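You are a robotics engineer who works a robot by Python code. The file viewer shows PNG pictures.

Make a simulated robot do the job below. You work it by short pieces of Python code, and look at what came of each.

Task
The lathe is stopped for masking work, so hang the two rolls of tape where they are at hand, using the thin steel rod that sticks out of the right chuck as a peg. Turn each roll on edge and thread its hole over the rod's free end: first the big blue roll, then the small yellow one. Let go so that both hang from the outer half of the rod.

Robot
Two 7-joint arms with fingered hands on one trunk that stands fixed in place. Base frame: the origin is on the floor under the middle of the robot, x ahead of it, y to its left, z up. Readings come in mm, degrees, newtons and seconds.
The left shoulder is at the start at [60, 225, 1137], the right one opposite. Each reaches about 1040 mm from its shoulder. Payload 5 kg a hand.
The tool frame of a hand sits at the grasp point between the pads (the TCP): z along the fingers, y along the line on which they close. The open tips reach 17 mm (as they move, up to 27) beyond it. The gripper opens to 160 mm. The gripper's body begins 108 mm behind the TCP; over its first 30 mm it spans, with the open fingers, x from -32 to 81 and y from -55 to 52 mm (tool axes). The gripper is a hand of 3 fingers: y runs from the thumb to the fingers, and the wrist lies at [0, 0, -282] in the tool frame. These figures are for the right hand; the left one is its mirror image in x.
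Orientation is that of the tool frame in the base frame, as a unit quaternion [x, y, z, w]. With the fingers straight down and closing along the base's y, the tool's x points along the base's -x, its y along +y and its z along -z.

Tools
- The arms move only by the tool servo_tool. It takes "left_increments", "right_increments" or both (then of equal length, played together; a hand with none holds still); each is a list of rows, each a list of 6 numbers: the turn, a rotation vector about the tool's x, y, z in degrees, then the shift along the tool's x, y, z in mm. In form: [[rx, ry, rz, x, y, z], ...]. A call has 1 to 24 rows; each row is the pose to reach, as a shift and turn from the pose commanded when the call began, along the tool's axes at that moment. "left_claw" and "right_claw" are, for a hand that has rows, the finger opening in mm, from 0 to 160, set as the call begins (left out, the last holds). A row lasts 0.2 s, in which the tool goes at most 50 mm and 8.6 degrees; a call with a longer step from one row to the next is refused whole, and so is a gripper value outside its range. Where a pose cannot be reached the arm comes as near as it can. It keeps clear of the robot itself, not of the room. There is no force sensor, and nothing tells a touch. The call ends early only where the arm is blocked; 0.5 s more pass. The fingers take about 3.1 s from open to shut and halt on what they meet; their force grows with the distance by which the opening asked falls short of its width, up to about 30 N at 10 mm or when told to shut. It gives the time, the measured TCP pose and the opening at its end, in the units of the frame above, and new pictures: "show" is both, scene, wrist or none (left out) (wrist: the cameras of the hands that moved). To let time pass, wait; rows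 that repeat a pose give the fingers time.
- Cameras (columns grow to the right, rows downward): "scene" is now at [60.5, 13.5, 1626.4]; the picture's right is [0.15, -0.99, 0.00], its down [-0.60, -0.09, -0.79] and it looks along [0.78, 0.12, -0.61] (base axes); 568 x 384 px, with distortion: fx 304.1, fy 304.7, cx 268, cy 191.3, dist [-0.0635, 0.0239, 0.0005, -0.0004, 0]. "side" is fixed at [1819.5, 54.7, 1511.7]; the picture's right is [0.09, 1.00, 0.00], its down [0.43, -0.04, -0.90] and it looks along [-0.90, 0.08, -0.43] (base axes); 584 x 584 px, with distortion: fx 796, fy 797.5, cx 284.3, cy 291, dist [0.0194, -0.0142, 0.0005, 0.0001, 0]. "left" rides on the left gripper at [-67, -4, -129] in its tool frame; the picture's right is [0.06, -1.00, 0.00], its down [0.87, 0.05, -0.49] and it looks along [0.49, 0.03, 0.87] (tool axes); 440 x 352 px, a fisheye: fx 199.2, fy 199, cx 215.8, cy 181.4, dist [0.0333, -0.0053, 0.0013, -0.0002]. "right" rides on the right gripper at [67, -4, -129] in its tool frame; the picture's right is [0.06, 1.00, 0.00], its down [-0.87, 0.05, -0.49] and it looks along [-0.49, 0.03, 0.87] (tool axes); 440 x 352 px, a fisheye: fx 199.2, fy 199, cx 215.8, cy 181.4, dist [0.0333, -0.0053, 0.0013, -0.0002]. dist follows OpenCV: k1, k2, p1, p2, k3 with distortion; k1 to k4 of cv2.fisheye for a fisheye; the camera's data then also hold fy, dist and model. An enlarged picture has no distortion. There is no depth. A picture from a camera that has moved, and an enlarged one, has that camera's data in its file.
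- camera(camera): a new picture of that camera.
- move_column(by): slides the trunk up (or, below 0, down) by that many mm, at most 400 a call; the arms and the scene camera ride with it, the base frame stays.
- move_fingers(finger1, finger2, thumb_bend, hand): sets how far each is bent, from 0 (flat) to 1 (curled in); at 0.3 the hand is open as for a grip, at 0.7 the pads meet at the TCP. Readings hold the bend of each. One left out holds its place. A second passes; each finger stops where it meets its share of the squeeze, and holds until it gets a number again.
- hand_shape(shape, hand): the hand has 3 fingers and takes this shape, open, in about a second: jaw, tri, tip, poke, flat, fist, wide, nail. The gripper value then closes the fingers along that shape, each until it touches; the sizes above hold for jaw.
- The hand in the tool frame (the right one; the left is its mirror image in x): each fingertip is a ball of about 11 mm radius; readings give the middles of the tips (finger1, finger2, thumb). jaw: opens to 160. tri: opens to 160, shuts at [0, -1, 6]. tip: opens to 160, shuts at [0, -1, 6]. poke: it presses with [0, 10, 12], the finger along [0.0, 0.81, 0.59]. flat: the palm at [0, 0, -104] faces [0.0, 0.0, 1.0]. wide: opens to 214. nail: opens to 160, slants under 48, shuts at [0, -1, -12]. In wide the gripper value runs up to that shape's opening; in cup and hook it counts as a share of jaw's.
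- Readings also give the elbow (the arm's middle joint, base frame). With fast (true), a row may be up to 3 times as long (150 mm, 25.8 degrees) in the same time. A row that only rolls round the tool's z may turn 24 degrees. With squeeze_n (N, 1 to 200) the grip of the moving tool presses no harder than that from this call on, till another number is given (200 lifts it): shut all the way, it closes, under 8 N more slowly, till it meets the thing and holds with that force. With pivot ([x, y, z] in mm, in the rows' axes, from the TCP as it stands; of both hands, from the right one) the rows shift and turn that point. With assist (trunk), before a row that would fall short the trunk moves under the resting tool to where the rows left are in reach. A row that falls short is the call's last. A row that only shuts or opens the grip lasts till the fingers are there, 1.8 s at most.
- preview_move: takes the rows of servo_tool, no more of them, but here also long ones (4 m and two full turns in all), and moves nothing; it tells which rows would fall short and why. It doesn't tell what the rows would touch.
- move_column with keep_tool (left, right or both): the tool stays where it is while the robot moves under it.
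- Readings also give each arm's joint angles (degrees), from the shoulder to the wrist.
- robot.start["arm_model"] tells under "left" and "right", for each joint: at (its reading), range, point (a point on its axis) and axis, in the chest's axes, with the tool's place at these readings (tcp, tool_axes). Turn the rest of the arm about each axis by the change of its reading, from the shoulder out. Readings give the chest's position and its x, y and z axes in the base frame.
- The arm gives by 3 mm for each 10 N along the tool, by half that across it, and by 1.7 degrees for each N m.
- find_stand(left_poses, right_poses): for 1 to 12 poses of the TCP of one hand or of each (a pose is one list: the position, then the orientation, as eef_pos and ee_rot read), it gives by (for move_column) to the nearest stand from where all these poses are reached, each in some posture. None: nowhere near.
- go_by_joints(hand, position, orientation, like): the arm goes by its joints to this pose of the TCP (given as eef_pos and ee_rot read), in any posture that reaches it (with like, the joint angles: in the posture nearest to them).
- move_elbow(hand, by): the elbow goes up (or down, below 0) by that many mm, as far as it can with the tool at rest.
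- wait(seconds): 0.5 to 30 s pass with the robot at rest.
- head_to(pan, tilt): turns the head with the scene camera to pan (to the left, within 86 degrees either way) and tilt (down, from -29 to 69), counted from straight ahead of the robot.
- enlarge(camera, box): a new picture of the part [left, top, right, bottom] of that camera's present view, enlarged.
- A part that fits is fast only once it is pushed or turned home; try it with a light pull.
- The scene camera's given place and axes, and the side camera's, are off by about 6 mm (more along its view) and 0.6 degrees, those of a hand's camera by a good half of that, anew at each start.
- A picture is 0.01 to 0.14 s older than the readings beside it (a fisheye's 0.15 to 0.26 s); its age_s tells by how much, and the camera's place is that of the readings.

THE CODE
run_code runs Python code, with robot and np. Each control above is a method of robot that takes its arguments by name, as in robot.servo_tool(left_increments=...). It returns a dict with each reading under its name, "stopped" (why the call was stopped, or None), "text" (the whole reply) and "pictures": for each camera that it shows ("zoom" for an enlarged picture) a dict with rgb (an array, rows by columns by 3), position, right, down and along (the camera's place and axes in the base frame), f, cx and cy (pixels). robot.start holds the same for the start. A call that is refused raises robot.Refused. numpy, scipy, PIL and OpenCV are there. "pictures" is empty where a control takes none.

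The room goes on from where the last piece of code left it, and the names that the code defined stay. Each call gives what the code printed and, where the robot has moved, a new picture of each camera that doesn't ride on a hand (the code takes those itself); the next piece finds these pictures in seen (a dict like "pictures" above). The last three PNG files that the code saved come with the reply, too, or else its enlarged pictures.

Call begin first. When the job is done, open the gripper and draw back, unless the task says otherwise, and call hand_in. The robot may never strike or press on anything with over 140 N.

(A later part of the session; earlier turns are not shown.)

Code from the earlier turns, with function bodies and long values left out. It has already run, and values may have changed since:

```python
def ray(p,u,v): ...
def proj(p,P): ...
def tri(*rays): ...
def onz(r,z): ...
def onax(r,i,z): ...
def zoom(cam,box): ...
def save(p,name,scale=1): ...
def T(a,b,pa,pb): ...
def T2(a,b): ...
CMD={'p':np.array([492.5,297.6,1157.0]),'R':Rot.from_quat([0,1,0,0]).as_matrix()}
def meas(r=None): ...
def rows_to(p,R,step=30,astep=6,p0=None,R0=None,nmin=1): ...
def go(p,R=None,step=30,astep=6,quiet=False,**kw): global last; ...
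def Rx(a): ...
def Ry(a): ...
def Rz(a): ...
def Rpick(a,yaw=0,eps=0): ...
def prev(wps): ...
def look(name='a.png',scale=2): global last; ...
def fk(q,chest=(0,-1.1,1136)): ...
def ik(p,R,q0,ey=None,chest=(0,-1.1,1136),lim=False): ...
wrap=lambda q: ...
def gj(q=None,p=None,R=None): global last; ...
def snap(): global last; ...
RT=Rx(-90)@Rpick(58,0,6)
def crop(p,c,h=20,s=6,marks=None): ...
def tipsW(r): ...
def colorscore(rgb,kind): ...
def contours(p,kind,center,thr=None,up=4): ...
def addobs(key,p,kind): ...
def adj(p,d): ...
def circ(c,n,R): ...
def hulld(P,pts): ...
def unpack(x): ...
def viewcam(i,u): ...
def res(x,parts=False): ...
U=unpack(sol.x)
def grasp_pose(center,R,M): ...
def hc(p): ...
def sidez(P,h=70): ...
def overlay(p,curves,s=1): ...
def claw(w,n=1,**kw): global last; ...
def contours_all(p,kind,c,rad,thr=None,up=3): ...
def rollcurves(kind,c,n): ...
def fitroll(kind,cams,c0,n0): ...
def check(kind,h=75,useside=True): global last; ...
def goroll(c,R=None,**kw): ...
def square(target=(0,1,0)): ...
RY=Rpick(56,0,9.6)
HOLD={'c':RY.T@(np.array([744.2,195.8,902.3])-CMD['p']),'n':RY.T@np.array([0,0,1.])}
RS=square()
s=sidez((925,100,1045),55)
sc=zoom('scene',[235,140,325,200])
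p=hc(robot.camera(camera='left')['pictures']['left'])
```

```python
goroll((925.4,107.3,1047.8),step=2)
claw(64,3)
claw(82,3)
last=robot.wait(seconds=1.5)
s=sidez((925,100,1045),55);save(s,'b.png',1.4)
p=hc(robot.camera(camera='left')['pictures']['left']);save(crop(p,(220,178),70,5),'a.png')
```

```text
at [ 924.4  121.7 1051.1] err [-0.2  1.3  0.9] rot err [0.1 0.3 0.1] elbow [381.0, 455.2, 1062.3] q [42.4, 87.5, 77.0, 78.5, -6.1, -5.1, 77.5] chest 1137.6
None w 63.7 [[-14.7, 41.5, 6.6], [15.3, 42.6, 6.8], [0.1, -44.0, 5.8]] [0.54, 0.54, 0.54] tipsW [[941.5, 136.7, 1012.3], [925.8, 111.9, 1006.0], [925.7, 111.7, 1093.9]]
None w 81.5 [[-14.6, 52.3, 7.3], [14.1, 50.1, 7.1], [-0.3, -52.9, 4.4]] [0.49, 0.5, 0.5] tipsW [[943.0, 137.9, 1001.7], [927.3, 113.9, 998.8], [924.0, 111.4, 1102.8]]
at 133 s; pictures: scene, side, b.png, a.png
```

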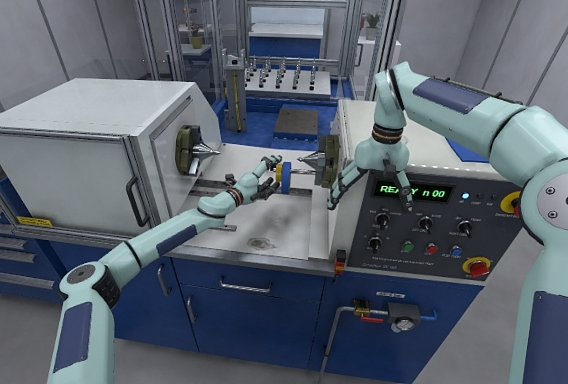

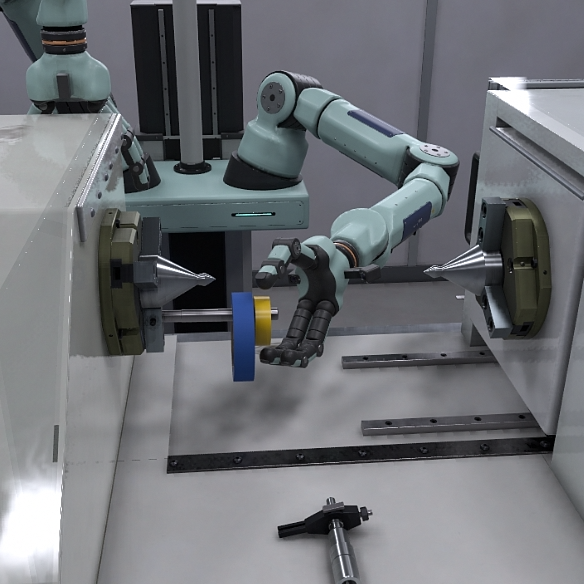

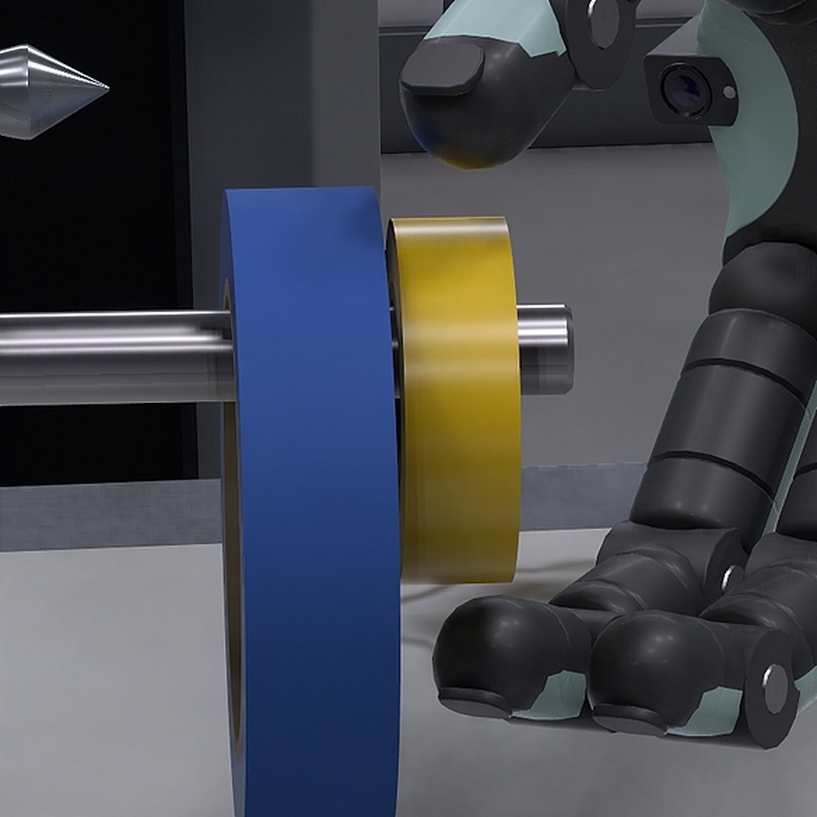

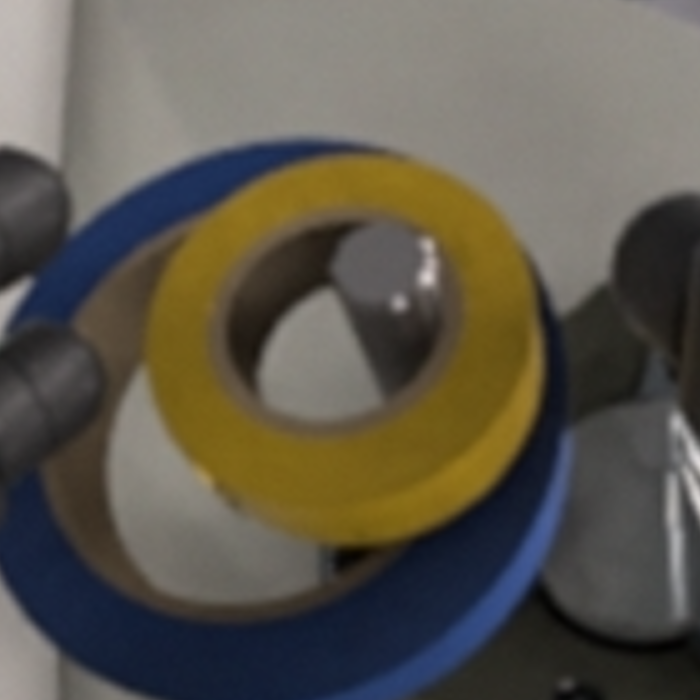

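```python
go(CMD['p']+[-25,45,0],step=8)
go((820,200,1050),RT,step=25,left_claw=160)
go((700,220,1080),Rx(-45)@Rpick(58,0,6),step=30)
def final():
    s=sidez((925,60,1045),80)
    out={}
    for k in 'by':
        m=(colorscore(s['rgb'],k)>(0.13 if k=='b' else 0.2))
        v=int(proj(s,(955 if k=='y' else 975,95,1057 if k=='y' else 1045))[0][1])
        us=np.where(m[v])[0];us=us[abs(us-np.median(us))<60]
        out[k]=[round(float(onax(ray(s,u,v),0,955 if k=='y' else 978)[1]),1) for u in (us.min(),us.max())]
    return s,out
last=robot.wait(seconds=3);s1,o1=final()
last=robot.wait(seconds=12);s2,o2=final()
print('y extents',o1,o2,'rod from y=-16 to 127')
save(s2,'a.png',1.4);save(zoom('scene',[235,135,345,209]),'b.png',1.5)
save(zoom('scene',[330,160,520,290]),'c.png',1.3)
```

```text
at [ 900.5  166.9 1049.9] err [ 0.9  1.5 -0.3] rot err [0.1 0.3 0.1] elbow [352.0, 492.2, 1062.6] q [48.8, 85.8, 77.5, 83.5, -6.0, -3.3, 76.7] chest 1137.6
at [ 820.3  199.5 1050.1] err [ 0.3 -0.5  0.1] rot err [0.2 0.1 0. ] elbow [288.8, 544.0, 1050.9] q [61.3, 84.5, 78.9, 100.9, -2.1, -9.6, 78.7] chest 1137.6
at [ 698.8  221.  1080.6] err [-1.2  1.   0.6] rot err [-0.3 -0.1 -0. ] elbow [218.4, 527.5, 1349.3] q [60.7, 37.9, 63.1, 125.8, 11.2, -25.2, 77.6] chest 1134.4
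y extents {'b': [69.6, 94.8], 'y': [97.2, 116.0]} {'b': [69.6, 94.8], 'y': [97.2, 116.0]} rod from y=-16 to 127
at 154 s; pictures: scene, side, a.png, b.png, c.png
```

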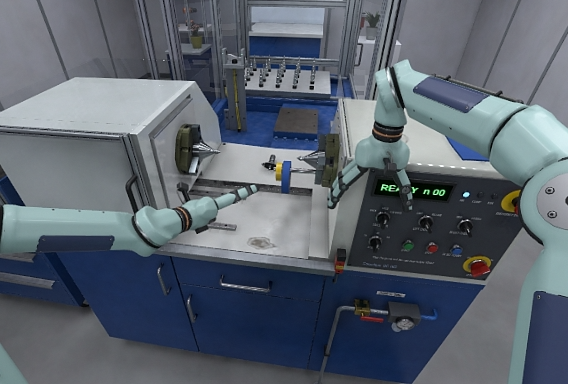

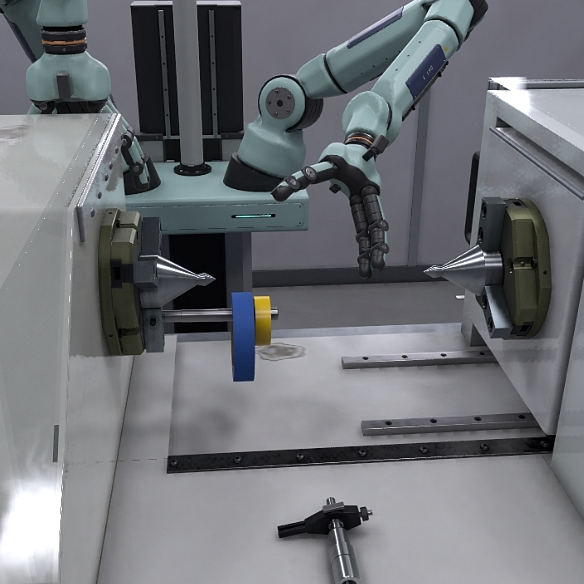

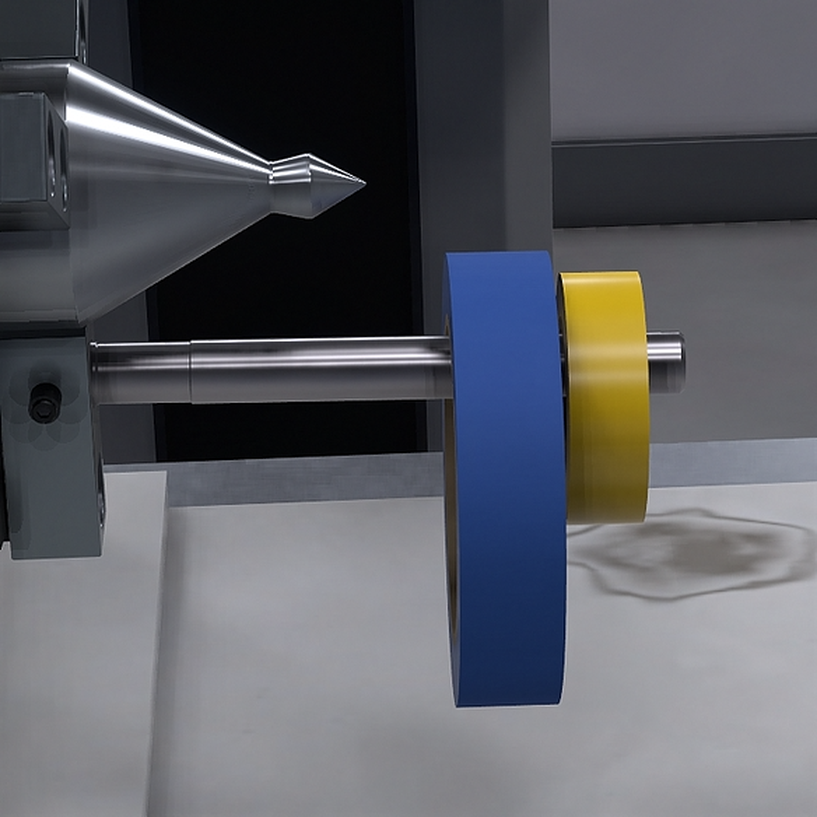

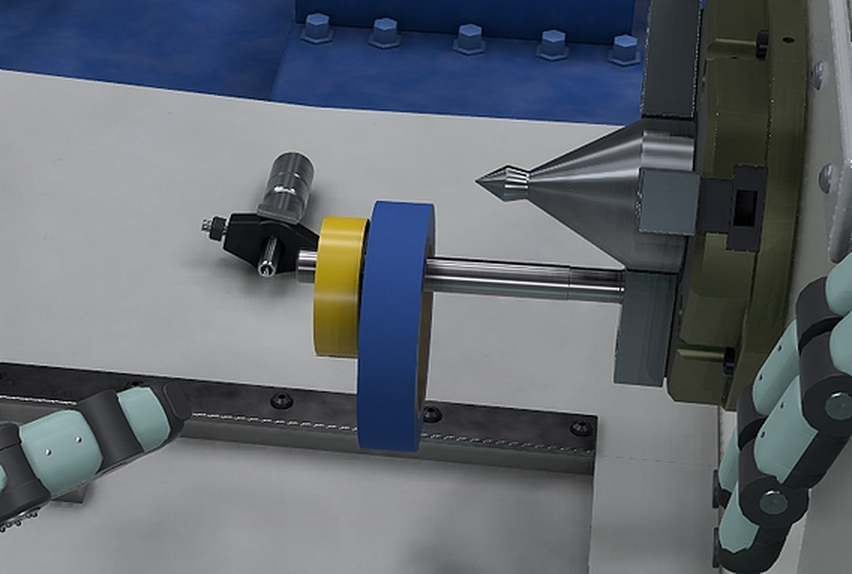

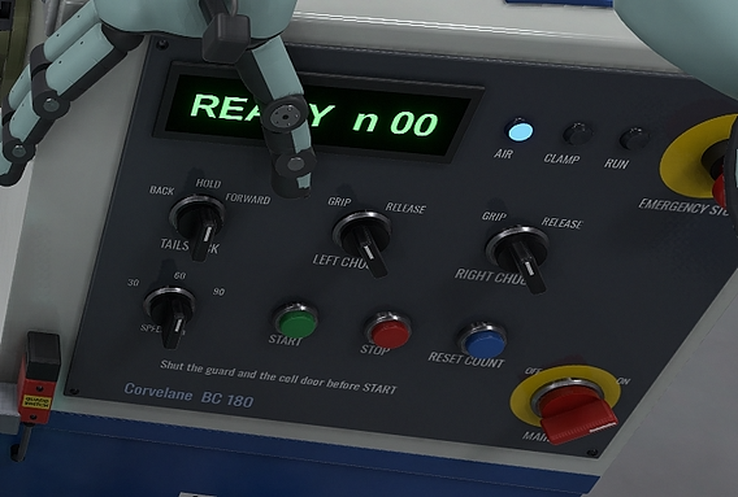

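Request:
hand_in()

```text
Handed in.
```

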